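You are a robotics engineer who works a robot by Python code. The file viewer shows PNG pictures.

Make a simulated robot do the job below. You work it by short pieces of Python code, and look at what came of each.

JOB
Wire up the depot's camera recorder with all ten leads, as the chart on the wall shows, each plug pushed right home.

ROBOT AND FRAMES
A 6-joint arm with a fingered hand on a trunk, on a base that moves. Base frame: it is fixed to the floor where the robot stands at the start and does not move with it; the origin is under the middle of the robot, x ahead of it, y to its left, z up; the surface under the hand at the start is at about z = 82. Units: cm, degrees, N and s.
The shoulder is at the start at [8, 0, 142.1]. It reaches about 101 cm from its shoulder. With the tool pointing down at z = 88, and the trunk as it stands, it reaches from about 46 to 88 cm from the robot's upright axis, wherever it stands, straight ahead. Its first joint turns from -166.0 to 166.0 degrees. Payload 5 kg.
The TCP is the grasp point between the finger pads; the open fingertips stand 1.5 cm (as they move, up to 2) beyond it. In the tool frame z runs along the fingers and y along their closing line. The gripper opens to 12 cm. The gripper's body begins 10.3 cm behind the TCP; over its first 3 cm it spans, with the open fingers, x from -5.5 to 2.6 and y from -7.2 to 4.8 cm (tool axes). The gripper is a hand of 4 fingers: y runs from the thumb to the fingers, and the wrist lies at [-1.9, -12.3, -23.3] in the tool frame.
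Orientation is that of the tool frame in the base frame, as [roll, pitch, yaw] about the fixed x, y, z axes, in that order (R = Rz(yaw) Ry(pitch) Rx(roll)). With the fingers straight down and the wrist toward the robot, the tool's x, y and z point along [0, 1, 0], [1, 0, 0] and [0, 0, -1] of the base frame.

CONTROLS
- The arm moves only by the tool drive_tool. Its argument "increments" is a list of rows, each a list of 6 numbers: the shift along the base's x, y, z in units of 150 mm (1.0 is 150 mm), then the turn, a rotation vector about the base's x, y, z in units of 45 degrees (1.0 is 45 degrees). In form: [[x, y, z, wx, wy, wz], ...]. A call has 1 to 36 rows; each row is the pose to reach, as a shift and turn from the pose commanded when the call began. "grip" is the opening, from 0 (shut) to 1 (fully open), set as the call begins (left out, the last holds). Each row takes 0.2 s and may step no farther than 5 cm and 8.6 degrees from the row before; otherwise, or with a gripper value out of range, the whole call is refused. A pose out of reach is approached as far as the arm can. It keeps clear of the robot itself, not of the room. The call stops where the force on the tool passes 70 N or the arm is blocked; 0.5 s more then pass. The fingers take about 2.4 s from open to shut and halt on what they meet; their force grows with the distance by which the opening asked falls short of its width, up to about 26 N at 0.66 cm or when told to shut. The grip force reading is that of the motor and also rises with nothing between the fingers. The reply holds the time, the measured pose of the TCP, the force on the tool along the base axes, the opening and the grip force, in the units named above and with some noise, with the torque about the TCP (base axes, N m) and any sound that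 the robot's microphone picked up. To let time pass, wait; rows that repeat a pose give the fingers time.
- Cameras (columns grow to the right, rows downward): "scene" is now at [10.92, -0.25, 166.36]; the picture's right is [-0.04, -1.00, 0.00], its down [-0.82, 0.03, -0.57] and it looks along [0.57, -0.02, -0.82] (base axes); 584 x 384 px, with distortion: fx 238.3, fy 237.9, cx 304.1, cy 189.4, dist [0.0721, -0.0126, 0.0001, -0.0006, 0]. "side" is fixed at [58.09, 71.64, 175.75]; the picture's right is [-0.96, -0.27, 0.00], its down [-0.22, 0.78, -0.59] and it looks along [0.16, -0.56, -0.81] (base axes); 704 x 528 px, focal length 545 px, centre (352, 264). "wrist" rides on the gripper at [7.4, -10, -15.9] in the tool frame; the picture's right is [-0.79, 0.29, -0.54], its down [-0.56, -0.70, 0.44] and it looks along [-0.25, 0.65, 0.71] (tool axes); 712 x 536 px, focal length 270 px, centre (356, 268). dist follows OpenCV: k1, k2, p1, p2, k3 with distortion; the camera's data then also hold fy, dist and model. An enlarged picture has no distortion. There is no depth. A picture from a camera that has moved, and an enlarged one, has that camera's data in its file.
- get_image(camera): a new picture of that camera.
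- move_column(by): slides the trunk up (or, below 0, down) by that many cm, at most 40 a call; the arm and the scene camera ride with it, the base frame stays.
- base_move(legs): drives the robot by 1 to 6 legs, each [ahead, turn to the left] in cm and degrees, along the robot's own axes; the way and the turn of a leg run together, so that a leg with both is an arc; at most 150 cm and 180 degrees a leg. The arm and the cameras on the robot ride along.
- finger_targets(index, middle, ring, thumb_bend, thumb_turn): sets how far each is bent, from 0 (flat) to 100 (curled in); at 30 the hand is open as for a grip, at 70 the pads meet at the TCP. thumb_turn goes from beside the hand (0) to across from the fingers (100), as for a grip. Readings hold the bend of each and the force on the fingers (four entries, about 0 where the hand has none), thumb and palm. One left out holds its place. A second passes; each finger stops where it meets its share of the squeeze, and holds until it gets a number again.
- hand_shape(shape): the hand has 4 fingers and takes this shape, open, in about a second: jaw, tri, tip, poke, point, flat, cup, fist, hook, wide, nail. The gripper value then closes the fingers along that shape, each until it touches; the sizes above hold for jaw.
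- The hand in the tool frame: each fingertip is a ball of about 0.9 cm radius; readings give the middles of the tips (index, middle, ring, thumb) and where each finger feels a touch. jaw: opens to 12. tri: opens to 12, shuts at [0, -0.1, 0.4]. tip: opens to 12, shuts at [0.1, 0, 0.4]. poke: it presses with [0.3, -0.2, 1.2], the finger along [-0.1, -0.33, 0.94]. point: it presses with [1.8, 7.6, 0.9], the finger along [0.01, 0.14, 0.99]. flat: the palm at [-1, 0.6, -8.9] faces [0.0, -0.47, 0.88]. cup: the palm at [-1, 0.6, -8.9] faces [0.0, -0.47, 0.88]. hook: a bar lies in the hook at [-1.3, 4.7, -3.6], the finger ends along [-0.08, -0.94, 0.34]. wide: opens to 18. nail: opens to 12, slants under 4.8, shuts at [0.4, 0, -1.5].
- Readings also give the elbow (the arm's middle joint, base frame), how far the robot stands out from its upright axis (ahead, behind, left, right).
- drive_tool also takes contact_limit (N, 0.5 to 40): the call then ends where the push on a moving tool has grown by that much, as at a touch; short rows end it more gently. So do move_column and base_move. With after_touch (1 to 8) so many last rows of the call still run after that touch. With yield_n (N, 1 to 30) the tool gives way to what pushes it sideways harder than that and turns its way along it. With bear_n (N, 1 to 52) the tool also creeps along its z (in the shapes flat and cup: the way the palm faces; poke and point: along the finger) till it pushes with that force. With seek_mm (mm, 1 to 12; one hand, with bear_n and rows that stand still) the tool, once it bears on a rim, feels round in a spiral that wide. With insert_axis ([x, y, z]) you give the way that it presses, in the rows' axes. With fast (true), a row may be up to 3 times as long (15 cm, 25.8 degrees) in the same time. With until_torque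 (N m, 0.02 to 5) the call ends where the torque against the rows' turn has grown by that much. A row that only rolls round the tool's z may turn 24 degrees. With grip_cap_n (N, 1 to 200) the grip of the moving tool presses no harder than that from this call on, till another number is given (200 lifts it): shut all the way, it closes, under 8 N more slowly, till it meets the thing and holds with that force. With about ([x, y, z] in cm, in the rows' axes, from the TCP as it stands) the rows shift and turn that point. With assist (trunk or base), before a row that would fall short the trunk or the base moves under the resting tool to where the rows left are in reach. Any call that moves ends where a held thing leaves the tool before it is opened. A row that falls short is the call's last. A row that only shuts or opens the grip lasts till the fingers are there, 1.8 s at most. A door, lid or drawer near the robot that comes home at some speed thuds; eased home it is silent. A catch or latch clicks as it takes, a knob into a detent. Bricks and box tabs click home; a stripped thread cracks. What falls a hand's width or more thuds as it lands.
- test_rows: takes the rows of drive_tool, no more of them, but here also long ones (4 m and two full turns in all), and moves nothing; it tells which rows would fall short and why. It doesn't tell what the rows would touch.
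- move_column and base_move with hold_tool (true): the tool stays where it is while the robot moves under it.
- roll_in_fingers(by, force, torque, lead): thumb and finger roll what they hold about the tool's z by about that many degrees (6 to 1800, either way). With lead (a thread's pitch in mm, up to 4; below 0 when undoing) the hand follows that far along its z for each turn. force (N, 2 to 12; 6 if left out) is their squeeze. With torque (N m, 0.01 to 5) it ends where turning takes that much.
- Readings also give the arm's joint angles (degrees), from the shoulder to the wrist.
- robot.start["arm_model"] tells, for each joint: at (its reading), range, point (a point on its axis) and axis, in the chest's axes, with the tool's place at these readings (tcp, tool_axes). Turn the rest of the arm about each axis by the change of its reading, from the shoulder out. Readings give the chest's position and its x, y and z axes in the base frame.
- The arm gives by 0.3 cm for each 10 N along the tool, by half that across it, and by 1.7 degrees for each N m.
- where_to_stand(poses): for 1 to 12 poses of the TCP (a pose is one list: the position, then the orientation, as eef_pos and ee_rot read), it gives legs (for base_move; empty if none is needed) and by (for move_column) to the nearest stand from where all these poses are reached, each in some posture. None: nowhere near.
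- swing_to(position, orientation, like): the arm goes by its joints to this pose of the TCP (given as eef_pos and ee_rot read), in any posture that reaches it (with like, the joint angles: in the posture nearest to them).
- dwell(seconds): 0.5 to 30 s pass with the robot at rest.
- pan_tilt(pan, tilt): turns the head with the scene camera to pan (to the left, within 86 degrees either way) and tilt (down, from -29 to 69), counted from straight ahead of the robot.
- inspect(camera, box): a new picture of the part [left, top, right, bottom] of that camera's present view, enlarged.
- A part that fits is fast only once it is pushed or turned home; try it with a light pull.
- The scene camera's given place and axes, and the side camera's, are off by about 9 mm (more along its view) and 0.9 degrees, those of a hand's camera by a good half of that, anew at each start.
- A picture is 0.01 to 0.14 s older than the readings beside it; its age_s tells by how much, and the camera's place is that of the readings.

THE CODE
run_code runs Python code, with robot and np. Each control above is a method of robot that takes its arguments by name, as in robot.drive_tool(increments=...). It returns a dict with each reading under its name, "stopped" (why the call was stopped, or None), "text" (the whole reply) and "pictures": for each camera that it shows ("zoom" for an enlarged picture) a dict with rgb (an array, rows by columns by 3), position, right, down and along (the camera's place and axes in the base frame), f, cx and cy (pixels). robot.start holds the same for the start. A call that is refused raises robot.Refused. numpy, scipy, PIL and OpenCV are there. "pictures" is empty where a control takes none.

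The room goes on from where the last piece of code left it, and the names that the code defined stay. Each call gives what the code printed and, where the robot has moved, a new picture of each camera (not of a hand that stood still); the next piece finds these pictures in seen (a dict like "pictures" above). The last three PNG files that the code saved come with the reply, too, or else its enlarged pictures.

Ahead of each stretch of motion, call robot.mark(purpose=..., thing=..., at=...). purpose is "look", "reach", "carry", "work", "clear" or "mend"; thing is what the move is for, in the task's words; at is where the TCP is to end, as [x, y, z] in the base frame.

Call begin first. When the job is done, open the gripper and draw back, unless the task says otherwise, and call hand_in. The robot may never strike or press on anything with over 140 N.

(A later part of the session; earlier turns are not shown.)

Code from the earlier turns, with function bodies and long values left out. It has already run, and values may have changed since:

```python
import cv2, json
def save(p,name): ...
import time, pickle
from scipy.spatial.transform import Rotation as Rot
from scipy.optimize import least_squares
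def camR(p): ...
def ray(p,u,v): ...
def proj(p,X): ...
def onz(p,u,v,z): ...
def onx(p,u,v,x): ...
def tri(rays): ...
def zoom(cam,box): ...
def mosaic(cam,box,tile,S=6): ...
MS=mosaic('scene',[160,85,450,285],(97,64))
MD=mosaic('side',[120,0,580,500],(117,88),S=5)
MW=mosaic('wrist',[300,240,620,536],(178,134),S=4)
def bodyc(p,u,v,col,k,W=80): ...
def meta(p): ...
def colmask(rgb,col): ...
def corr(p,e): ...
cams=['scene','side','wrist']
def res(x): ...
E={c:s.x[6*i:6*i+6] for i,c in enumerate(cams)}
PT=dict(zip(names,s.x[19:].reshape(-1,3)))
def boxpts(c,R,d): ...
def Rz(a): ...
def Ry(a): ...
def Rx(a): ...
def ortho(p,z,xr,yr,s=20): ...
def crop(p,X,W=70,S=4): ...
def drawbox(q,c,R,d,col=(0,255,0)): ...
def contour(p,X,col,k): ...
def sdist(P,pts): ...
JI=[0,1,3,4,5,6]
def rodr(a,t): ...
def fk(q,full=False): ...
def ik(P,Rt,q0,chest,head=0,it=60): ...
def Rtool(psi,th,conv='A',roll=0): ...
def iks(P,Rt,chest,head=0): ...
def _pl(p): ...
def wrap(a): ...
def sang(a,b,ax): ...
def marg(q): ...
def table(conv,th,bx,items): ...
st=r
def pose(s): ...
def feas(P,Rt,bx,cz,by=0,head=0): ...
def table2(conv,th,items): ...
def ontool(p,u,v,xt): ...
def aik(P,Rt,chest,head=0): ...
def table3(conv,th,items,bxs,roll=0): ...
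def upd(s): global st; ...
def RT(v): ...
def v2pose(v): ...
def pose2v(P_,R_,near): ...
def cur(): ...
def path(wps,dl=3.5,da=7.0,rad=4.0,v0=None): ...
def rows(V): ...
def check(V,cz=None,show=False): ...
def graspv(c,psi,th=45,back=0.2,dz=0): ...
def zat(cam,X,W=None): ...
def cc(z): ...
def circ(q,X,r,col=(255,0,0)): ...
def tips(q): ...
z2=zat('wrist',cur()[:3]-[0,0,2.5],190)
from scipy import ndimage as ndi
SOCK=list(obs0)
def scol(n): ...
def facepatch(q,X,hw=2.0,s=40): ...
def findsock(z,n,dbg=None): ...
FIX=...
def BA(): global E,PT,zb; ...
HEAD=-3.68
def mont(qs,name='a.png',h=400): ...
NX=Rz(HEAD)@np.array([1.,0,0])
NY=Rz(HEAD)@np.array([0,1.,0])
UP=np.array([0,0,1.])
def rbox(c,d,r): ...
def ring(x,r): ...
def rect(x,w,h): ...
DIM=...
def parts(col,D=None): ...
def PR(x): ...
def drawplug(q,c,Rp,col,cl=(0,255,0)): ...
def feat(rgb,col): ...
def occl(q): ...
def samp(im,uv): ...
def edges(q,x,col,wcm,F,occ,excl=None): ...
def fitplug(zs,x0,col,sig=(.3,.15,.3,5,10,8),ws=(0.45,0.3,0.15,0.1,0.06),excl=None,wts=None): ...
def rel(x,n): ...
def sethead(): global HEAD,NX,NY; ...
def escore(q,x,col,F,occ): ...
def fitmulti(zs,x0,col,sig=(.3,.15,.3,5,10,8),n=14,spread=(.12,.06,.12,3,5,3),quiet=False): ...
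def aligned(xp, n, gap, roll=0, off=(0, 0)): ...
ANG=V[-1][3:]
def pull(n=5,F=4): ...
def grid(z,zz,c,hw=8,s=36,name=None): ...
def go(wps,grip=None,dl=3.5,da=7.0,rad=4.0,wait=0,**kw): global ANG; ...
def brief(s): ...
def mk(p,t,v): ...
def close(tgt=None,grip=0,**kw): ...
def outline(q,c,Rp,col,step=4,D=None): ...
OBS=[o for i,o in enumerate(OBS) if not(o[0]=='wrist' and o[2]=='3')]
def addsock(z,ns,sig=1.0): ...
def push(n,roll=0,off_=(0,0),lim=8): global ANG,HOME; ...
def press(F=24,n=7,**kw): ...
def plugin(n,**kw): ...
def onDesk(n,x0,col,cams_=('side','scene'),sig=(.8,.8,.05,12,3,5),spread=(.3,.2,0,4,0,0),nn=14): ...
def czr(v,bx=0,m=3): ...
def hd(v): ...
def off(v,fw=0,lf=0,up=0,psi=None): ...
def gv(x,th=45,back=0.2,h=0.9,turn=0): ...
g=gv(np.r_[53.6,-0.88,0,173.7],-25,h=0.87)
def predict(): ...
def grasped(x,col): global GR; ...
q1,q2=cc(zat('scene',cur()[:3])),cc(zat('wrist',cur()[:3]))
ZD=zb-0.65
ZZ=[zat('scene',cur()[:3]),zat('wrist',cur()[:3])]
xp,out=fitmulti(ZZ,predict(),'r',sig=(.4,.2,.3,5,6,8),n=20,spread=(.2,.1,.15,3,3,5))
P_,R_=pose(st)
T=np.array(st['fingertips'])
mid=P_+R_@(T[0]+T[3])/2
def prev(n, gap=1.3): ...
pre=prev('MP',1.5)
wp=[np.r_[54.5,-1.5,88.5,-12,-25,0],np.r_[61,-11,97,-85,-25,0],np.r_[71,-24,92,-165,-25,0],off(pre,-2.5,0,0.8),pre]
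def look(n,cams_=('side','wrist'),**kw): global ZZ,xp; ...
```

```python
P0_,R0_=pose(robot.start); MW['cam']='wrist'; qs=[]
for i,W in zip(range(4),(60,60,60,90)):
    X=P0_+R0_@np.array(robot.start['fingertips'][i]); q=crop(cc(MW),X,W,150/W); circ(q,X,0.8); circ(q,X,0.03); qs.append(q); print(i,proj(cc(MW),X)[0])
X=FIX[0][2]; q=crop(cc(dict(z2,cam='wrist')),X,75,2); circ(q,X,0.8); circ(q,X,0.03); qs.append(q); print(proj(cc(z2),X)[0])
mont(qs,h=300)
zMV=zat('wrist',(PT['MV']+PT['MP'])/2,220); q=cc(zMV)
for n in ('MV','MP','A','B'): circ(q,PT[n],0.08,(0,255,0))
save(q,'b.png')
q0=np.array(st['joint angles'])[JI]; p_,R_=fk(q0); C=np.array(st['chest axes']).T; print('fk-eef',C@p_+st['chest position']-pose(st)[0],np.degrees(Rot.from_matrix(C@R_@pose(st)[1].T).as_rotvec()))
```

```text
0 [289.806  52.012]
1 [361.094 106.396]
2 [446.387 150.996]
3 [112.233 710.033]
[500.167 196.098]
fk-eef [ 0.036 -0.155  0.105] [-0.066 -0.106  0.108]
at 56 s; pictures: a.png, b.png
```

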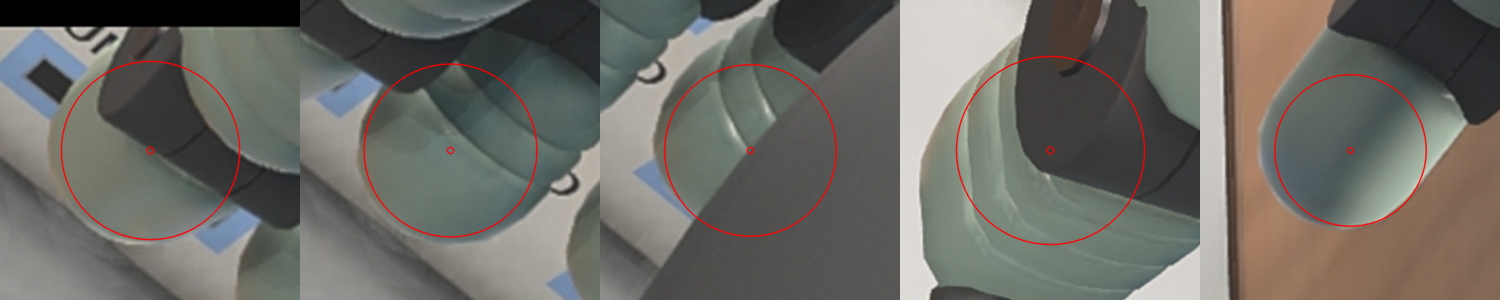

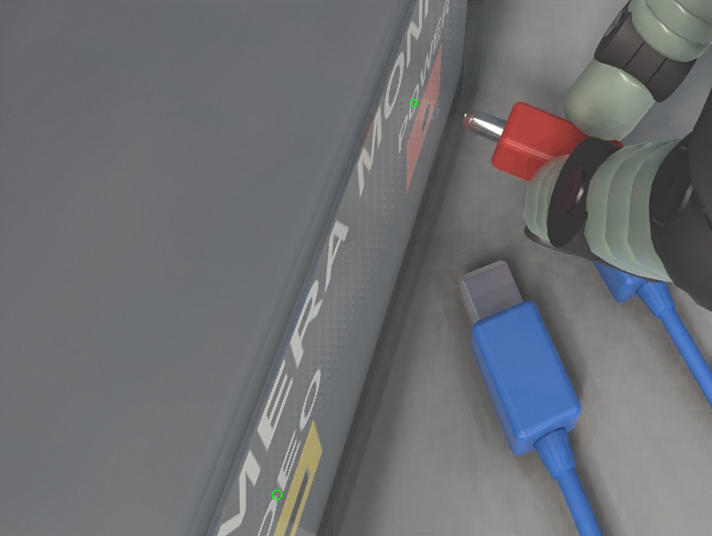

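```python
for i,d in [(0,(-3.6,.8)),(1,(-.8,1.2)),(2,(-2,-.8))]:
    X=P0_+R0_@np.array(robot.start['fingertips'][i]); uv=proj(cc(MW),X)[0]+d; FIX.append(('wrist',meta(MW),X,*uv,2.0))
def quadc(z,n,hw=2.0):
    # centre of a socket's coloured frame seen at a grazing angle
    q=cc(z); uv=proj(q,PT[n])[0].astype(int); F=feat(q['rgb'],scol(n))[0]; m=ndi.binary_fill_holes(F>0.055); m=ndi.binary_opening(m,np.ones((3,3))); l,k=ndi.label(m)
    cs=np.array(ndi.center_of_mass(m,l,range(1,k+1)))[:,::-1]; ar=ndi.sum(m,l,range(1,k+1)); i=np.argmin(np.linalg.norm(cs-uv,axis=1)+1e3*(ar<200))
    c=max(cv2.findContours((l==i+1).astype(np.uint8),cv2.RETR_EXTERNAL,cv2.CHAIN_APPROX_NONE)[0],key=len); h=cv2.convexHull(c)
    for e in np.arange(1,15,.5):
        a=cv2.approxPolyDP(h,e,True)[:,0].astype(float)
        if len(a)<=4: break
    H=np.c_[a,np.ones(len(a))]; p=np.cross(np.cross(H[0],H[2]),np.cross(H[1],H[3])); p=p[:2]/p[2]
    k=dict(rgb=q['rgb']); cv2.polylines(k['rgb'],[a.astype(np.int32)],True,(0,255,0),1); cv2.circle(k['rgb'],tuple(p.astype(int)),2,(0,255,0),-1); return p,k
ks=[]
for n in ('MP','MV'):
    z=zat('wrist',PT[n]); p,k=quadc(z,n); print(n,p); OBS.append(('wrist',meta(z),n,*p,2.0)); ks.append(dict(rgb=k['rgb'][100:440,220:520]))
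mont(ks,h=340)
DEV={'pan':(['GATE','EXIT','GARAGE','CASH','PUMP','BAYS','YARD','SPARE'],[(-5*i,z) for z in(5,0) for i in range(4)]),'rec':(list('12345678'),[(-4.4*i,z) for z in(5,0) for i in range(4)]),
     'rec2':(['RV','RP'],[(0,0),(-7,0)]),'mon':(['MV','MP'],[(0,0),(-8,0)]),'sup':(['A','B'],[(0,0),(-7,0)])}
def BA(quiet=False):
    global E,PT,zb,ZD,HEAD,NX,NY,NUIS
    AL=OBS+FIX; pn=sorted({o[2] for o in OBS}-set(SOCK)); names=SOCK+pn; ix={n:i for i,n in enumerate(names)}
    keys=[(o[0],)+tuple(np.round(o[1]['position']/0.5)) for o in AL]; pk=[]; gi=[]
    for o in AL:
        for j,(c,p) in enumerate(pk):
            if c==o[0] and np.linalg.norm(p-o[1]['position'])<0.25: gi.append(j); break
        else: pk.append((o[0],np.array(o[1]['position']))); gi.append(len(pk)-1)
    gi=np.array(gi); ci=np.array([cams.index(o[0]) for o in AL]); Rc=np.array([camR(o[1]) for o in AL]); pc=np.array([o[1]['position'] for o in AL]); f=np.array([o[1]['f'] for o in AL])
    uv=np.array([[o[3]-o[1]['cx'],o[4]-o[1]['cy']] for o in AL]); sg=np.array([o[5] for o in AL]); isf=np.array([not isinstance(o[2],str) for o in AL]); pi=np.array([0 if f_ else ix[o[2]] for o,f_ in zip(AL,isf)]); XF=np.array([o[2] if f_ else np.zeros(3) for o,f_ in zip(AL,isf)])
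    nuse=~(isf&(ci==2)); G=len(pk); ns=np.array([{'wrist':[.07]*3+[.1]*3,'scene':[.03]*3+[.03]*3,'side':[.001]*6}[c] for c,p in pk])
    def unpack(x):
        Ee=x[:18].reshape(3,6); hd_,x0,zb_=x[18:21]; dv=x[21:36].reshape(5,3); Rh=Rz(hd_)
        S=np.array([Rh@[x0+d[0],d[1]+a,d[2]+b] for d,(ns_,of) in zip(dv,DEV.values()) for a,b in of])
        return Ee,hd_,zb_,dv,np.vstack([S,x[36:36+3*len(pn)].reshape(-1,3)]),x[36+3*len(pn):].reshape(G,6)
    def res(x):
        Ee,hd_,zb_,dv,X,N=unpack(x); e=Ee[ci]+N[gi]*nuse[:,None]; XX=np.where(isf[:,None],XF,X[pi])
        y=Rot.from_rotvec(np.radians(e[:,3:])).inv().apply(np.einsum('nji,nj->ni',Rc,XX-pc)-e[:,:3])
        return np.r_[((f[:,None]*y[:,:2]/y[:,2:]-uv)/sg[:,None]).ravel(),(Ee/(np.array([[1],[1],[.55]])*[.5,.5,.8,.5,.5,.5])).ravel(),dv[:,0]/0.04,(N/ns).ravel(),[(X[ix[n]][2]-zb_)/0.05 for n in pn if n[0]=='B']]
    B=Rz(HEAD).T; x0=(B@PT['5'])[0]; dv=np.array([B@PT[ns_[0]]-[x0,of[0][0],of[0][1]] for ns_,of in DEV.values()])
    s=least_squares(res,np.r_[np.concatenate([E[c] for c in cams]),HEAD,x0,zb,dv.ravel(),np.concatenate([PT[n] for n in pn]),np.zeros(6*G)],loss='soft_l1',f_scale=1.5)
    Ee,HEAD,zb,dv,X,N=unpack(s.x); E=dict(zip(cams,Ee)); old=PT; PT=dict(PT); PT.update(zip(names,X)); ZD=zb-0.65; NX,NY=Rz(HEAD)[:,0],Rz(HEAD)[:,1]; NUIS=[(c,p,n) for (c,p),n in zip(pk,N)]
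    print('HEAD %.2f ZD %.2f rms %.2f'%(HEAD,ZD,np.sqrt(np.mean(s.fun**2))),'max socket change',max(np.abs(PT[n]-old[n]).max() for n in SOCK).round(2))
    if not quiet:
        print(Ee); rr=s.fun[:2*len(AL)].reshape(-1,2); print('bad',[(o[0],o[2] if isinstance(o[2],str) else 'fix',r_.round(1)) for o,r_ in zip(AL,rr) if np.abs(r_).max()>2])
        for c,p,n in NUIS: print(c,p.round(1),n.round(2))
        for n in ['PUMP','YARD','5','8','RP','MP','B']: print(n,PT[n],PT[n]-old[n])
t=time.time();BA();print(time.time()-t)
```

```text
MP [377.635 295.912]
MV [375.275 327.393]
HEAD -3.63 ZD 82.21 rms 0.48 max socket change 0.4
[[-0.367 -1.205 -1.303  0.651 -0.368 -0.406]
 [-0.303 -0.24   0.494  0.414  0.057  0.017]
 [-0.27   0.448  0.142  0.205  0.566  0.277]]
bad [('wrist', 'Ya', array([-2.8, -1.3]))]
scene [ 10.9  -0.2 166.4] [-0.   -0.01  0.    0.01 -0.   -0.  ]
side [ 58.1  71.6 175.8] [-0. -0.  0.  0.  0.  0.]
wrist [ 37.8  60.6 130.9] [ 0.02  0.03  0.03 -0.02  0.03  0.07]
wrist [54.9 21.9 93.4] [ 0.02 -0.01  0.03  0.04  0.01  0.01]
scene [ 10.9  -0.3 157.4] [-0. -0. -0.  0. -0. -0.]
wrist [64.4 26.1 92.2] [-0.07  0.08 -0.05 -0.06 -0.04  0.03]
wrist [66.4 26.8 91.8] [-0.03 -0.   -0.04 -0.01 -0.02  0.01]
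wrist [56.1 14.  91.5] [ 0.02  0.    0.   -0.    0.02 -0.01]
wrist [63.9 12.5 92.2] [ 0.03 -0.04  0.01  0.03  0.02 -0.01]
wrist [ 52.6 -11.  103.2] [-0.02 -0.07 -0.    0.12 -0.01 -0.1 ]
scene [ 10.9  -0.3 171.4] [ 0.    0.01 -0.   -0.01  0.    0.  ]
wrist [ 80.1 -15.8 104.2] [-0.05 -0.02  0.02  0.   -0.02  0.02]
PUMP [86.68  44.563 85.611] [-0.203 -0.054  0.08 ]
YARD [86.048 34.583 85.611] [-0.219 -0.003  0.08 ]
5 [85.215 21.18  85.588] [-0.27   0.071  0.132]
8 [84.38   8.006 85.588] [-0.283  0.164  0.129]
RP [83.465 -6.348 87.054] [-0.336  0.231  0.111]
MP [ 82.22  -25.792  86.548] [-0.367  0.322  0.13 ]
B [ 81.123 -43.271  86.537] [-0.357  0.387  0.037]
0.6323845386505127
at 56 s; pictures: a.png
```

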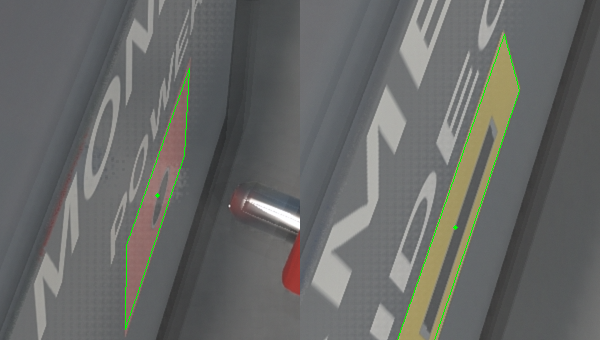

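```python
look('MP',('side','wrist'),n=20); print(st['fingertips'],st['finger forces'])
qs=[crop(cc(z),xp[:3]+1.2*NX,w,220/w) for z,w in zip(ZZ,(95,260))]
for q in qs: drawplug(q,*PR(xp),'r'); circ(q,PT['MP'],0.05,(0,255,0)); tips(q)
mont(qs,h=440)
```

```text
Traceback (most recent call last):
  File "code48", line 2, in <module>
    look('MP',('side','wrist'),n=20); print(st['fingertips'],st['finger forces'])
    ~~~~^^^^^^^^^^^^^^^^^^^^^^^^^^^^
TypeError: look() got multiple values for argument 'n'
at 56 s; pictures: none, as the robot has not moved
```

```python
def look(sn,cams_=('side','wrist'),W=None,**kw):
    global xp,ZZ
    x0=predict(); x0[3]=wrap(x0[3]); col=scol(sn)
    ZZ=[zat(c,x0[:3]+(1.5 if c!='wrist' else 0.6)*PR(x0)[1][:,0]) for c in cams_]
    xp,out=fitmulti(ZZ,x0,col,sig=(.3,.08,.25,3,8,4),**kw); rel(xp,sn); print('vs predicted',(Rz(x0[3]).T@(xp-x0)[:3]).round(2),(xp-x0)[3:].round(1))
    for k in out: circ(k,PT[sn],0.05,(0,255,0))
    mont(out,h=360)
look('MP',n=20); print(st['fingertips'],st['finger forces'])
qs=[crop(cc(z),xp[:3]+1.2*NX,w,220/w) for z,w in zip(ZZ,(95,260))]
for q in qs: drawplug(q,*PR(xp),'r'); circ(q,PT['MP'],0.05,(0,255,0)); tips(q)
mont(qs,h=440)
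```

```text
plug [ 79.04 -25.67  86.05 -11.11   6.32   8.35] sd [0.01 0.03 0.04 1.29 1.44 4.48] [67, 67] scores [131, 129, 129, 128, 128]
MP tip rel [-0.87 -0.38 -0.24] body front rel [-1.81 -0.26 -0.34] ang [-7.5  6.3  8.3]
vs predicted [ 0.15  0.02 -0.02] [-6.3  6.5  8. ]
[[0.41, 1.23, 0.46], [-1.16, -0.3, -7.07], [-3.29, -0.53, -7.83], [0.16, -1.33, 0.34]] [20.0, 0.0, 0.0, 0.1, 20.0, 0.0]
at 56 s; pictures: a.png
```

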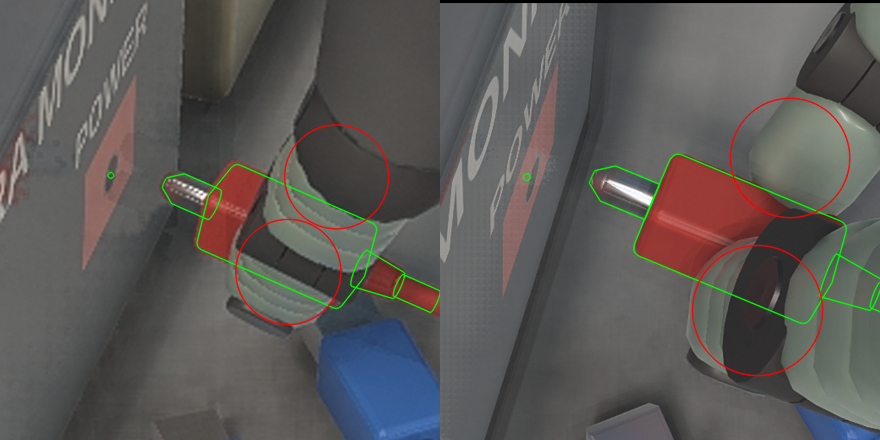

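```python
ok=plugin('MP',roll=4); print(ok)
mont([zat('side',cur()[:3]+NX),zat('wrist',cur()[:3]+NX)],h=330)
```

```text
unreachable [  79.677  -25.726   86.89  -183.518  -18.568    4.06 ]
Traceback (most recent call last):
  File "code50", line 2, in <module>
    ok=plugin('MP',roll=4); print(ok)
  File "code39", line 25, in plugin
    if push(n,**kw):
       ~~~~^^^^^^^^
  File "code39", line 20, in push
    assert check(V); upd(robot.drive_tool(increments=rows(V),contact_limit=lim)); ANG=V[-1][3:]; brief(st)
           ~~~~~^^^
AssertionError
at 56 s; pictures: none, as the robot has not moved
```

```python
MSc,MDc=corr(MS,E['scene']),corr(MD,E['side'])
print('screen low left',tri([ray(MSc,955,292),ray(MDc,935,780)]))
h=aligned(xp,'MP',0,4); P_,R_=v2pose(h); print(h,'camera',P_+R_@[7.4,-10,-15.9],czr(h))
x,out=onDesk('R2a',np.r_[onz(cc(zat('side',[53,1,83])),352,264,83)[:2],ZD+0.6,-160,0,0],'r',('side',),sig=(2,2,.05,25,3,5),spread=(.8,.8,0,10,0,0),nn=30)
z=zoom('side',[335,135,535,305]); mont(out+[z],h=528)
```

```text
screen low left (array([90.982, -8.546, 97.376]), [np.float64(0.09776857996199331), np.float64(0.09776857996200372)])
[  80.236  -25.761   86.89  -183.518  -18.568    4.06 ] camera [ 82.664 -14.652 103.97 ] (116, 146)
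plug [  54.4     1.17   82.81 -185.18    0.59    0.9 ] sd [0.04 0.06 0.05 3.01 3.15 5.21] [23] scores [11, 11, 7, 5, 4]
at 56 s; pictures: a.png
```

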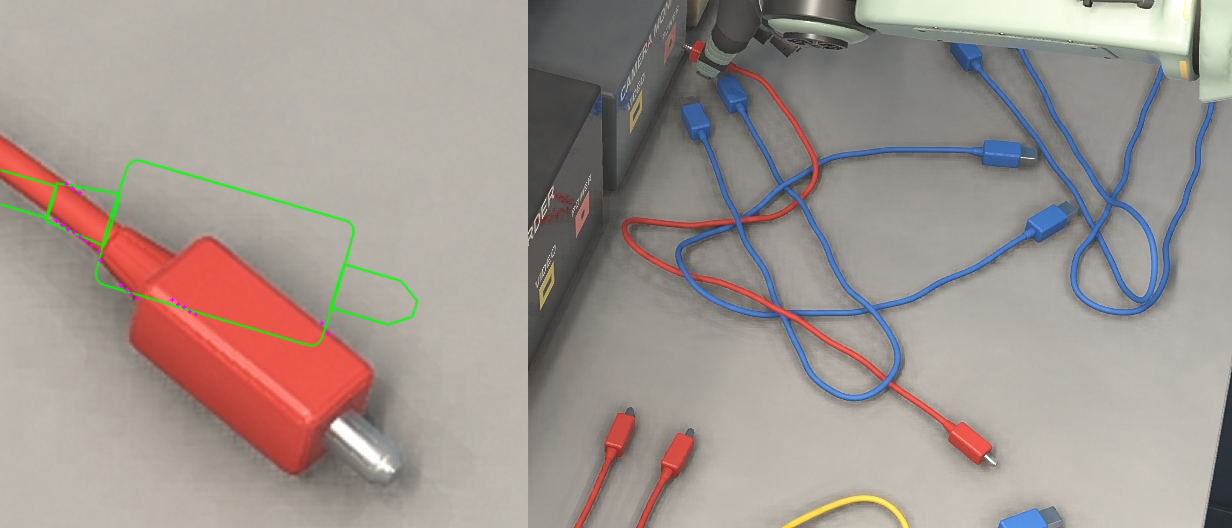

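```python
def findplug(n,col,xy,cam='side',cams_=None,hw=4,psi=None):
    c0=np.array([xy[0],xy[1],ZD+DIM[col]['H']/2]); z=zat(cam,c0); s=30
    im=ortho(cc(z),c0[2],(c0[0]-hw-3,c0[0]+hw+3),(c0[1]-hw-3,c0[1]+hw+3),s); m=(feat(im,col)[0]>0.085).astype(np.uint8)
    mo=cv2.morphologyEx(m,cv2.MORPH_OPEN,cv2.getStructuringElement(cv2.MORPH_ELLIPSE,(31,31))); k,l,stt,ce=cv2.connectedComponentsWithStats(mo)
    i=1+np.argmin(np.linalg.norm(ce[1:]-im.shape[0]/2,axis=1)); r_,c_=np.nonzero(l==i); XY=np.c_[c0[0]+hw+3-r_/s,c0[1]+hw+3-c_/s]; c=XY.mean(0)
    a=np.linalg.eigh(np.cov(XY.T))[1][:,1]
    def val(p): return ndi.uniform_filter(m.astype(float),13)[int((c0[0]+hw+3-p[0])*s),int((c0[1]+hw+3-p[1])*s)]
    if val(c+2.0*a)>val(c-2.0*a): a=-a
    ps=np.degrees(np.arctan2(a[1],a[0])) if psi is None else psi
    return onDesk(n,np.r_[c,c0[2],ps,0,0],col,cams_ or (cam,),sig=(.5,.5,.04,15,3,6),spread=(.15,.15,0,7,0,0),nn=16)
x,out=findplug('R2a','r',(54,2)); mont(out,h=240)
print([czr(gv(x,-25)+[0,0,dz,0,0,0]) for dz in(0,3,8)],[czr(np.r_[PT['B']-1.4*NX,HEAD-180,-th,0]) for th in (19,25)])
```

```text
plug [ 53.86   2.59  82.82 145.14   4.34  -8.06] sd [0.01 0.03 0.04 1.14 1.7  4.11] [111] scores [107, 106, 106, 106, 106]
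[(133, 156), (136, 156), (141, 156)] [(106, 136), (112, 139)]
at 56 s; pictures: a.png
```

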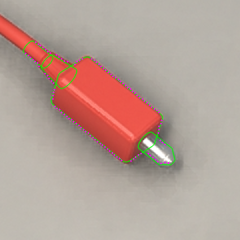

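```python
def keep(xp_,Pold):
    # carry a fitted plug pose along with the tool
    P_,R_=pose(st); dR=R_@Pold[1].T; c,Rp=PR(xp_); e=Rot.from_matrix(dR@Rp).as_euler('ZYX',degrees=True); return np.r_[P_+dR@(c-Pold[0]),e[0],-e[1],e[2]]
Po=pose(st); robot.mark(purpose='carry',thing='red lead plug to monitor POWER',at=st['eef_pos'])
upd(robot.move_column(by=-10,hold_tool=True)); brief(st); xk=keep(xp,Po); rel(xk,'MP')
look('MP',n=12)
if np.abs(xk-xp)[:3].max()<0.2: ok=plugin('MP',roll=4); print(ok)
mont([zat('side',cur()[:3]+NX),zat('wrist',cur()[:3]+NX)],h=330)
```

```text
t 58.2 v [  78.37  -25.7    86.32 -191.02  -24.9    -0.18] F [0.0, 1.3, -0.9] w 0.56 gf 11.5 cz 137.31 stop  []
MP tip rel [-0.91 -0.42 -0.24] body front rel [-1.84 -0.29 -0.34] ang [-7.5  6.3  8.3]
plug [ 79.06 -25.64  86.12 -11.37   7.08   5.11] sd [0.01 0.03 0.04 1.23 1.37 3.81] [69, 74] scores [132, 130, 130, 130, 128]
MP tip rel [-0.85 -0.37 -0.14] body front rel [-1.79 -0.24 -0.26] ang [-7.7  7.1  5.1]
vs predicted [0.27 0.06 0.14] [-2.1  7.2  3.3]
rows 8 margin 39.2 elbow z 108 max dq 4.0 end [ 11.  43.  52. -37. -74.  92.]
t 60.5 v [  79.74  -25.96   86.9  -183.41  -17.8     0.67] F [-5.0, -0.1, 0.4] w 0.55 gf 25.7 cz 137.33 stop  []
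to home [-0.42 -0.14  0.07]
t 62.5 v [  80.51  -26.05   87.06 -183.91  -17.4     0.67] F [-17.4, -1.4, 3.5] w 0.57 gf 25.9 cz 137.28 stop  ['mean force: [-15.23, -0.55, 3.35]']
to home [ 0.35 -0.18  0.22] [25.3, 0.0, 0.1, 0.1, 27.6, 0.0]
False
at 62 s; pictures: scene, wrist, side, a.png
```

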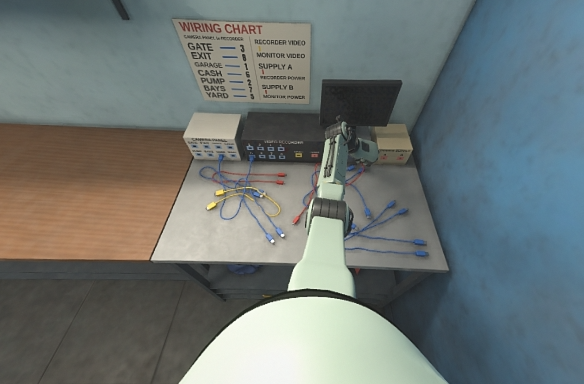

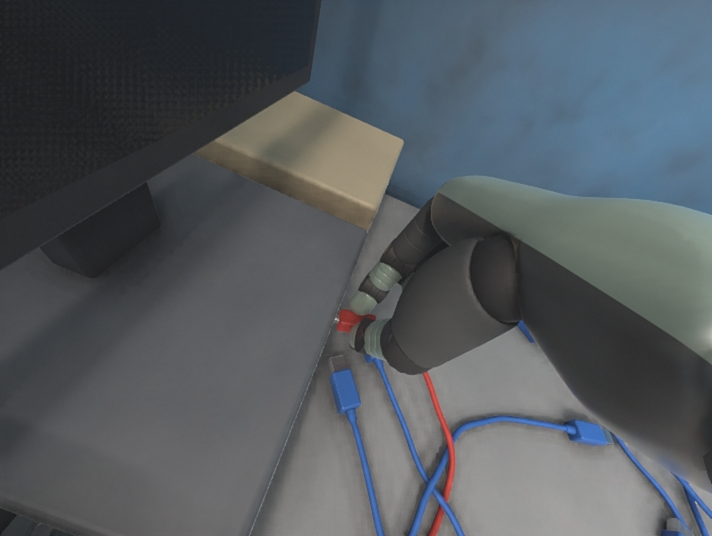

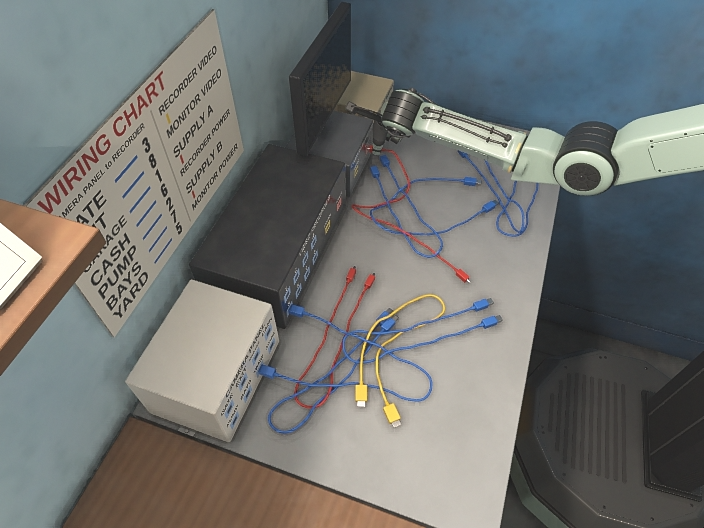

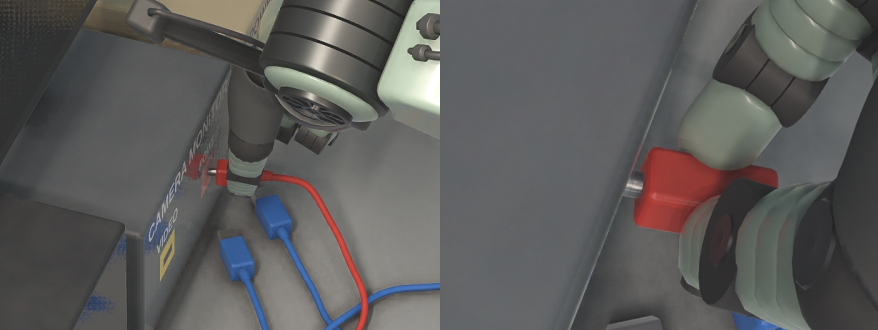

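```python
print(st['fingertips'],st['touch'],st['ft_torque'])
x0=predict(); x0[:3]-=0.6*NX; x0[3]=wrap(x0[3]); print(x0)
ZZ=[zat('side',x0[:3]+NX),zat('wrist',x0[:3]+0.6*NX)]
xp,out=fitmulti(ZZ,x0,'r',sig=(.5,.1,.3,8,15,8),n=40,spread=(.25,.06,.15,6,8,4)); rel(xp,'MP')
qs=[crop(cc(z),xp[:3]+0.5*NX,w,250/w) for z,w in zip(ZZ,(85,220))]; raw=[dict(rgb=q['rgb'].copy()) for q in qs]
for q in qs: drawplug(q,*PR(xp),'r'); circ(q,PT['MP'],0.05,(0,255,0))
mont([raw[0]]+qs,h=460)
```

```text
[[0.23, 1.25, 0.48], [-1.09, -0.3, -6.81], [-3.29, -0.53, -7.83], [-0.63, -0.99, 0.16]] [[0.06, 0.77, 0.48], None, None, [-0.42, -0.44, 0.31]] [0.01, 0.04, -0.16]
[ 79.837 -26.039  86.688  18.41   -8.104   0.527]
plug [ 80.34 -26.02  86.72  13.18   3.99   2.65] sd [0.01 0.03 0.03 1.32 1.36 4.2 ] [58, 40] scores [94, 94, 94, 94, 94]
MP tip rel [0.38 0.33 0.33] body front rel [-0.53  0.06  0.27] ang [16.8  4.   2.7]
at 62 s; pictures: a.png
```

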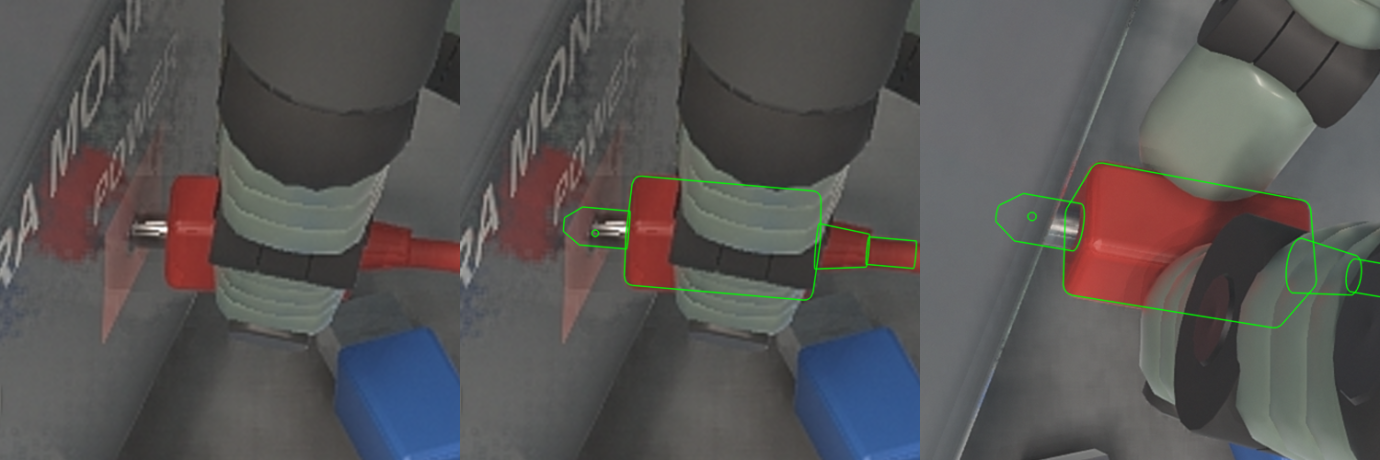

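```python
def swing(pivot,dyaw,dpitch,n,F,hold=3):
    global ANG
    P_,R_=pose(st); out=[]
    for t in list(np.linspace(0,1,n+1)[1:])+[1]*hold:
        dR=Rz(HEAD)@Rz(dyaw*t)@Ry(-dpitch*t)@Rz(-HEAD); out.append(pose2v(pivot+dR@(P_-pivot),dR@R_,ANG))
    V=np.array(out); assert check(V)
    upd(robot.drive_tool(increments=rows(V),bear_n=F,insert_axis=list(NX))); ANG=V[-1][3:]; brief(st); print(st['fingertips'][0],st['fingertips'][3],st['finger forces'],st['ft_torque'])
robot.mark(purpose='mend',thing='square red plug in monitor POWER',at=st['eef_pos'])
swing(PT['MP'],-17,-3,6,14)
def inspect_in(sn,gap=0.4):
    global xp,ZZ
    x0=np.r_[PT[sn]-(1.4+gap)*NX,HEAD,0,0]; col=scol(sn)
    ZZ=[zat('side',x0[:3]+NX),zat('wrist',x0[:3]+0.6*NX)]
    xp,out=fitmulti(ZZ,x0,col,sig=(.5,.2,.2,8,8,8),n=24,spread=(.25,.1,.1,5,4,4)); rel(xp,sn); mont(out,h=360)
inspect_in('MP')
```

```text
unreachable [  80.523  -25.63    87.135 -198.047  -14.901    0.68 ]
Traceback (most recent call last):
  File "code55", line 10, in <module>
    swing(PT['MP'],-17,-3,6,14)
    ~~~~~^^^^^^^^^^^^^^^^^^^^^^
  File "code55", line 7, in swing
    V=np.array(out); assert check(V)
                            ~~~~~^^^
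AssertionError
at 62 s; pictures: none, as the robot has not moved
```

```python
v=cur()
for dy in (-10,-14,-17):
    for dp in (0,-5,-10):
        w=v+[0.4,0.4,0,dy,dp,0]; Q=aik(*v2pose(w),np.array(st['chest position'])); print(dy,dp,Q[0].round() if Q else None,czr(w))
```

```text
-10 0 [  9.  54.  31. -41. -75. 108.] (109, 140)
-10 -5 [  9.  48.  41. -41. -74. 108.] (114, 143)
-10 -10 [  9.  43.  48. -42. -72. 110.] (117, 145)
-14 0 [  9.  59.  19. -42. -73. 116.] (106, 138)
-14 -5 [  9.  51.  35. -42. -75. 114.] (112, 141)
-14 -10 [  9.  46.  43. -44. -74. 116.] (116, 143)
-17 0 None (106, 136)
-17 -5 [  8.  54.  29. -43. -75. 119.] (110, 140)
-17 -10 [  8.  48.  39. -45. -75. 120.] (115, 142)
at 62 s; pictures: none, as the robot has not moved
```

```python
v=cur(); w=v+np.r_[0.42*NY-0.15*UP,-15,-6,0]
V=np.vstack([np.linspace(v,w,7)[1:],[w]*3]); assert check(V)
upd(robot.drive_tool(increments=rows(V),bear_n=14,insert_axis=list(NX))); ANG=V[-1][3:]; brief(st); print(st['fingertips'][0],st['fingertips'][3],st['finger forces'],st['ft_torque'])
def inspect_in(sn,gap=0.4):
    global xp,ZZ
    x0=np.r_[PT[sn]-(1.4+gap)*NX,HEAD,0,0]; col=scol(sn)
    ZZ=[zat('side',x0[:3]+NX),zat('wrist',x0[:3]+0.6*NX)]
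    xp,out=fitmulti(ZZ,x0,col,sig=(.5,.15,.15,8,8,8),n=24,spread=(.25,.1,.1,5,4,4)); rel(xp,sn); mont(out,h=360)
inspect_in('MP')
```

```text
rows 9 margin 35.3 elbow z 112 max dq 4.0 end [  9.  49.  37. -43. -76. 115.]
t 64.4 v [  80.68  -25.82   86.91 -198.44  -23.61    1.47] F [-13.8, -4.8, 3.9] w 0.56 gf 26.2 cz 137.28 stop  ['mean force: [-14.77, -3.54, 4.39]']
[0.23, 1.25, 0.48] [-0.78, -0.95, 0.09] [27.7, 0.0, 0.0, 0.1, 24.3, 0.0] [-0.05, 0.07, -0.18]
plug [ 80.3  -25.67  86.68   2.48   3.51   3.77] sd [0.01 0.04 0.04 1.6  1.63 7.84] [64, 29] scores [86, 86, 86, 85, 85]
MP tip rel [0.41 0.25 0.28] body front rel [-0.53  0.15  0.22] ang [6.1 3.5 3.8]
at 64 s; pictures: scene, wrist, side, a.png
```

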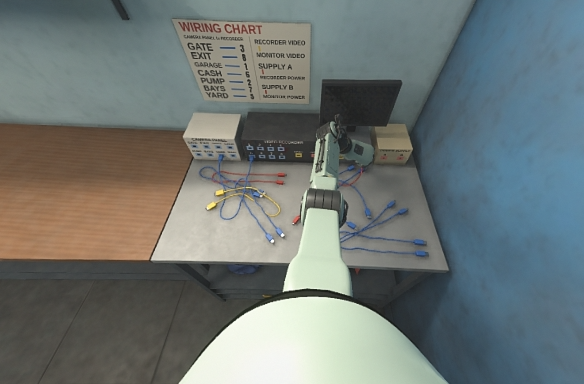

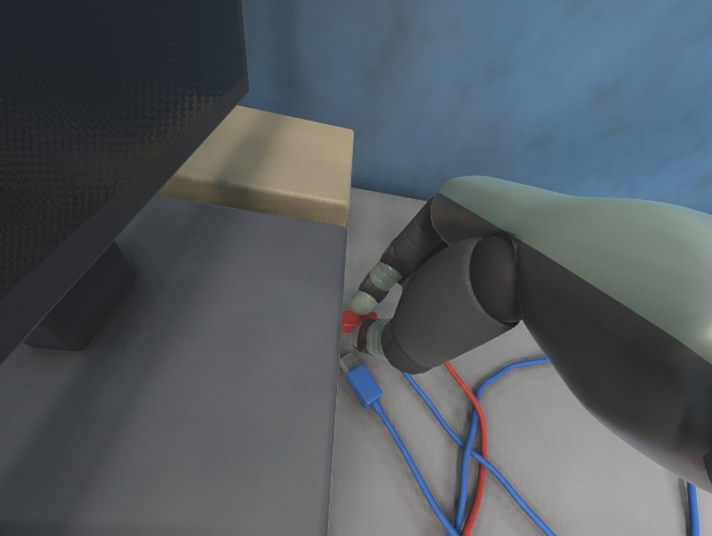

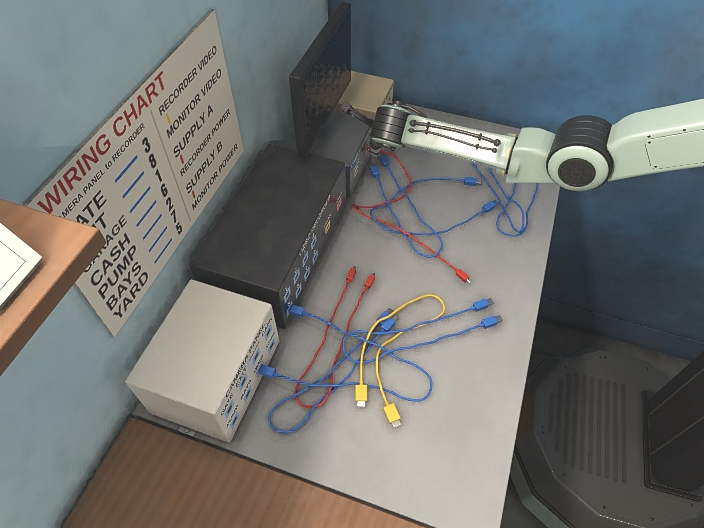

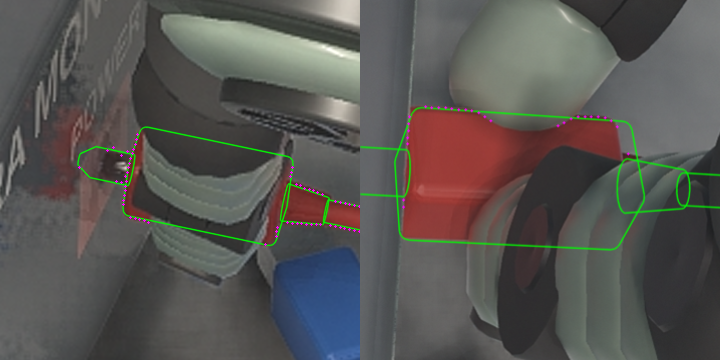

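```python
v=cur(); w=v.copy(); w[:3]+=-0.12*NY; w[3]=-189; w[4]=-56; w[5]=0
V=np.vstack([np.linspace(v,w,8)[1:],[w]*1]); assert check(V)
upd(robot.drive_tool(increments=rows(V),bear_n=6,insert_axis=list(NX))); ANG=V[-1][3:]; brief(st); print(st['fingertips'][0],st['fingertips'][3],st['finger forces'],st['ft_torque'])
inspect_in('MP')
```

```text
rows 8 margin 41.7 elbow z 102 max dq 6.0 end [ 11.  26.  64. -52. -47. 130.]
t 66.3 v [  80.33  -25.61   86.8  -189.09  -56.     -0.28] F [-11.8, 0.5, 2.4] w 0.56 gf 26.0 cz 137.39 stop  []
[0.23, 1.25, 0.48] [-0.72, -1.04, 0.23] [27.1, 0.0, 0.1, 0.0, 27.9, 0.0] [0.05, 0.15, -0.17]
plug [ 80.43 -26.02  86.03   2.87  10.39 -19.84] sd [0.03 0.05 0.05 1.82 2.21 2.03] [47, 45] scores [74, 73, 72, 72, 70]
MP tip rel [ 0.53 -0.08 -0.09] body front rel [-0.4  -0.19 -0.26] ang [  6.5  10.4 -19.8]
at 66 s; pictures: scene, wrist, side, a.png
```

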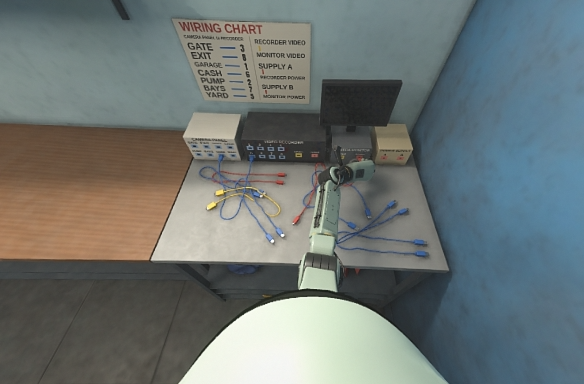

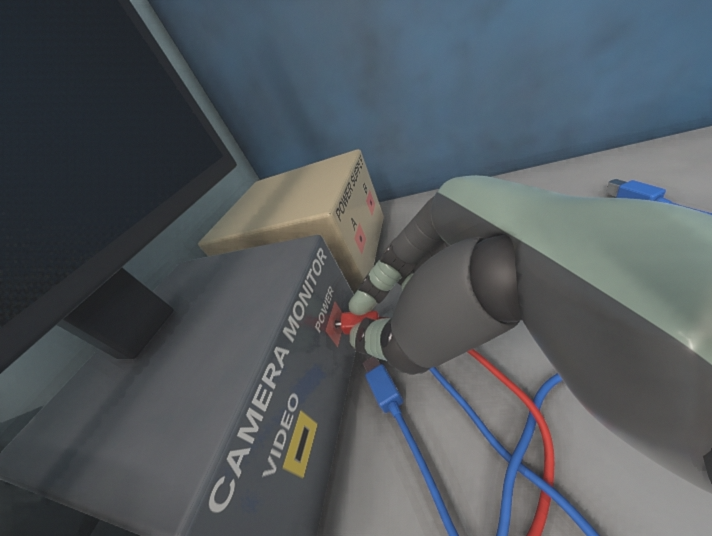

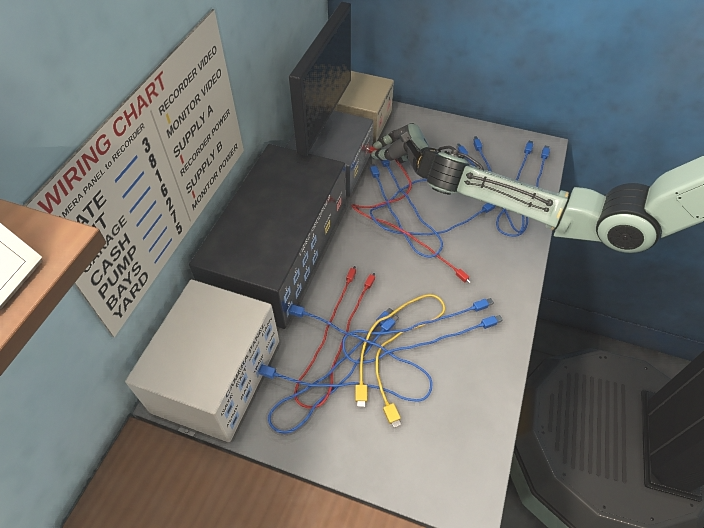

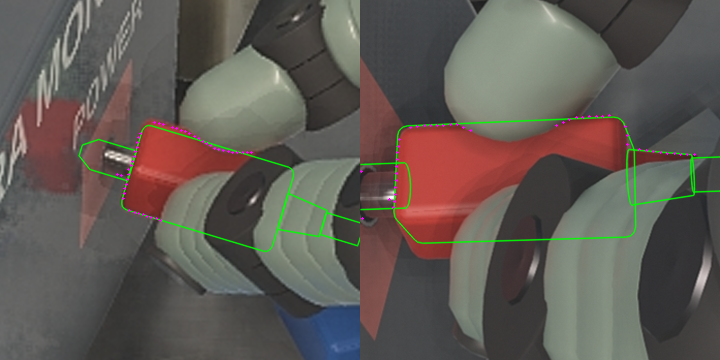

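```python
upd(robot.drive_tool(increments=[[0]*6]*6,bear_n=1.5,insert_axis=list(NX),grip_cap_n=2,grip=0)); brief(st); print(st['fingertips'][0],st['fingertips'][3],st['finger forces'],st['ft_torque'])
inspect_in('MP')
qs=[crop(cc(z),xp[:3]+0.7*NX,w,230/w) for z,w in zip(ZZ,(85,240))]
for q in qs: drawplug(q,*PR(np.r_[PT['MP']-1.9*NX,HEAD,0,0]),'r',(255,255,0)); tips(q)
mont(qs,'b.png',h=460)
```

```text
t 68.0 v [  80.36  -25.68   86.74 -188.57  -56.5    -0.22] F [-1.2, -1.1, 1.4] w 0.78 gf 2.0 cz 137.28 stop  ['mean force: [-4.13, -0.68, 0.77]']
[0.18, 1.36, 0.47] [-0.22, -1.36, 0.29] [4.2, 0.0, 0.0, 0.0, 2.8, 0.0] [0.0, -0.03, 0.0]
plug [ 80.31 -25.72  86.33  -4.9    2.48 -11.15] sd [0.03 0.05 0.06 2.25 3.07 3.34] [41, 59] scores [87, 87, 85, 85, 84]
MP tip rel [ 0.44 -0.1  -0.12] body front rel [-0.51 -0.08 -0.16] ang [ -1.3   2.5 -11.1]
at 68 s; pictures: scene, wrist, side, a.png, b.png
```

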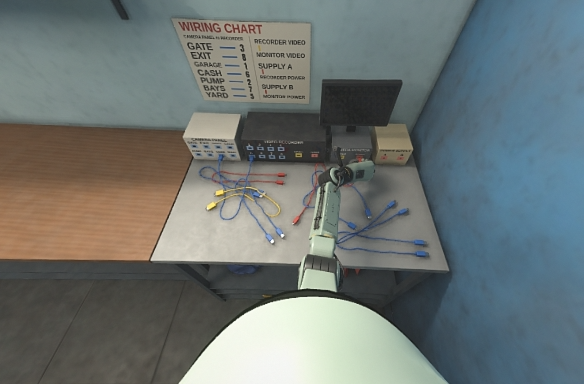

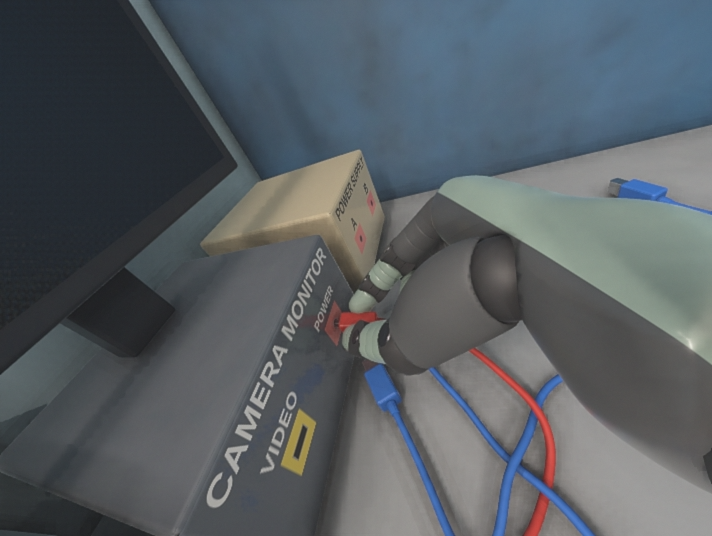

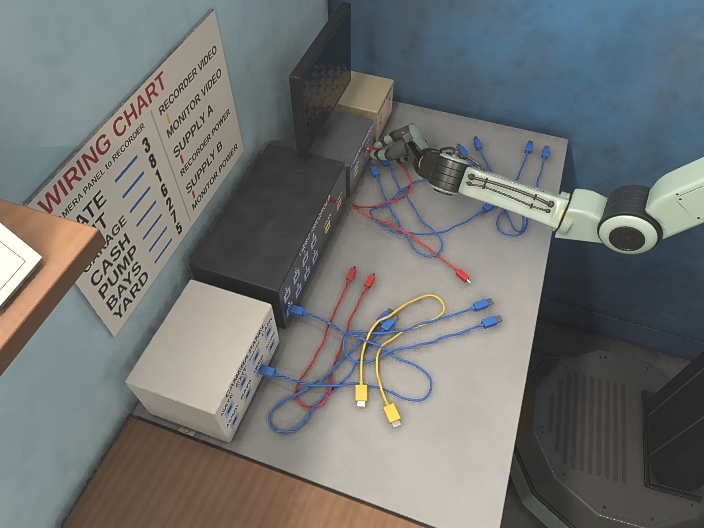

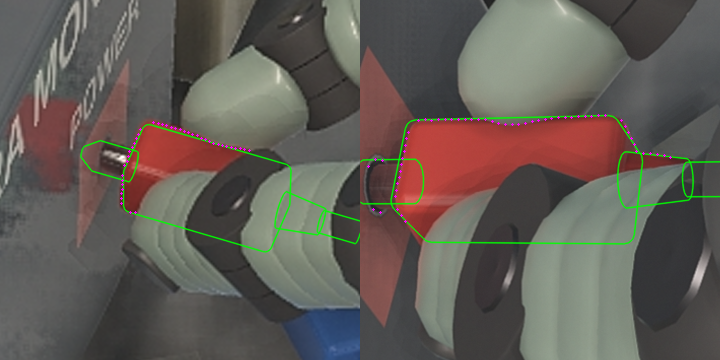

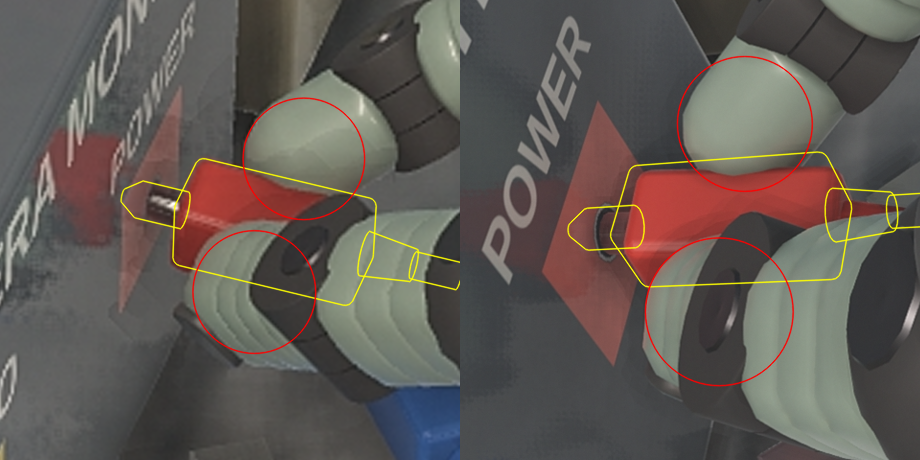

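```python
v=cur(); w=v+[0,0,0.12,0,0,0]
upd(robot.drive_tool(increments=rows([w]*4),grip_cap_n=200,grip=0)); brief(st); print(st['fingertips'][0],st['fingertips'][3],st['finger forces'],st['ft_torque'])
HOME=cur()+np.r_[0.5*NX,0,0,0]; mk('work','push red plug home in monitor POWER',HOME)
ok=press(25,8); print(st['fingertips'][0],st['fingertips'][3],st['ft_torque'])
inspect_in('MP',0.2)
```

```text
t 69.0 v [  80.43  -25.72   86.88 -188.72  -56.5    -0.39] F [-0.2, -2.5, 1.5] w 0.5 gf 26.3 cz 137.28 stop  ['mean force: [0.38, -3.07, 0.2]']
[0.29, 1.26, 0.46] [-0.52, -1.11, 0.28] [24.7, 0.1, 0.0, 0.0, 21.8, 0.0] [0.01, 0.03, -0.12]
t 70.8 v [  80.8   -25.82   87.01 -189.17  -56.1    -0.22] F [-22.7, 0.7, 6.8] w 0.54 gf 26.2 cz 137.45 stop  ['mean force: [-18.36, -0.36, 4.62]']
to home [-0.13 -0.08  0.13] [26.4, 0.2, 0.0, 0.0, 27.8, 0.0]
[0.29, 1.26, 0.46] [-0.89, -1.06, 0.21] [0.03, 0.04, -0.13]
plug [ 80.35 -26.05  86.52   4.96  -0.15 -17.37] sd [0.02 0.05 0.05 1.47 1.61 2.73] [47, 42] scores [82, 82, 81, 81, 80]
MP tip rel [ 0.48 -0.02 -0.04] body front rel [-0.46 -0.16 -0.03] ang [  8.6  -0.1 -17.4]
at 71 s; pictures: scene, wrist, side, a.png
```

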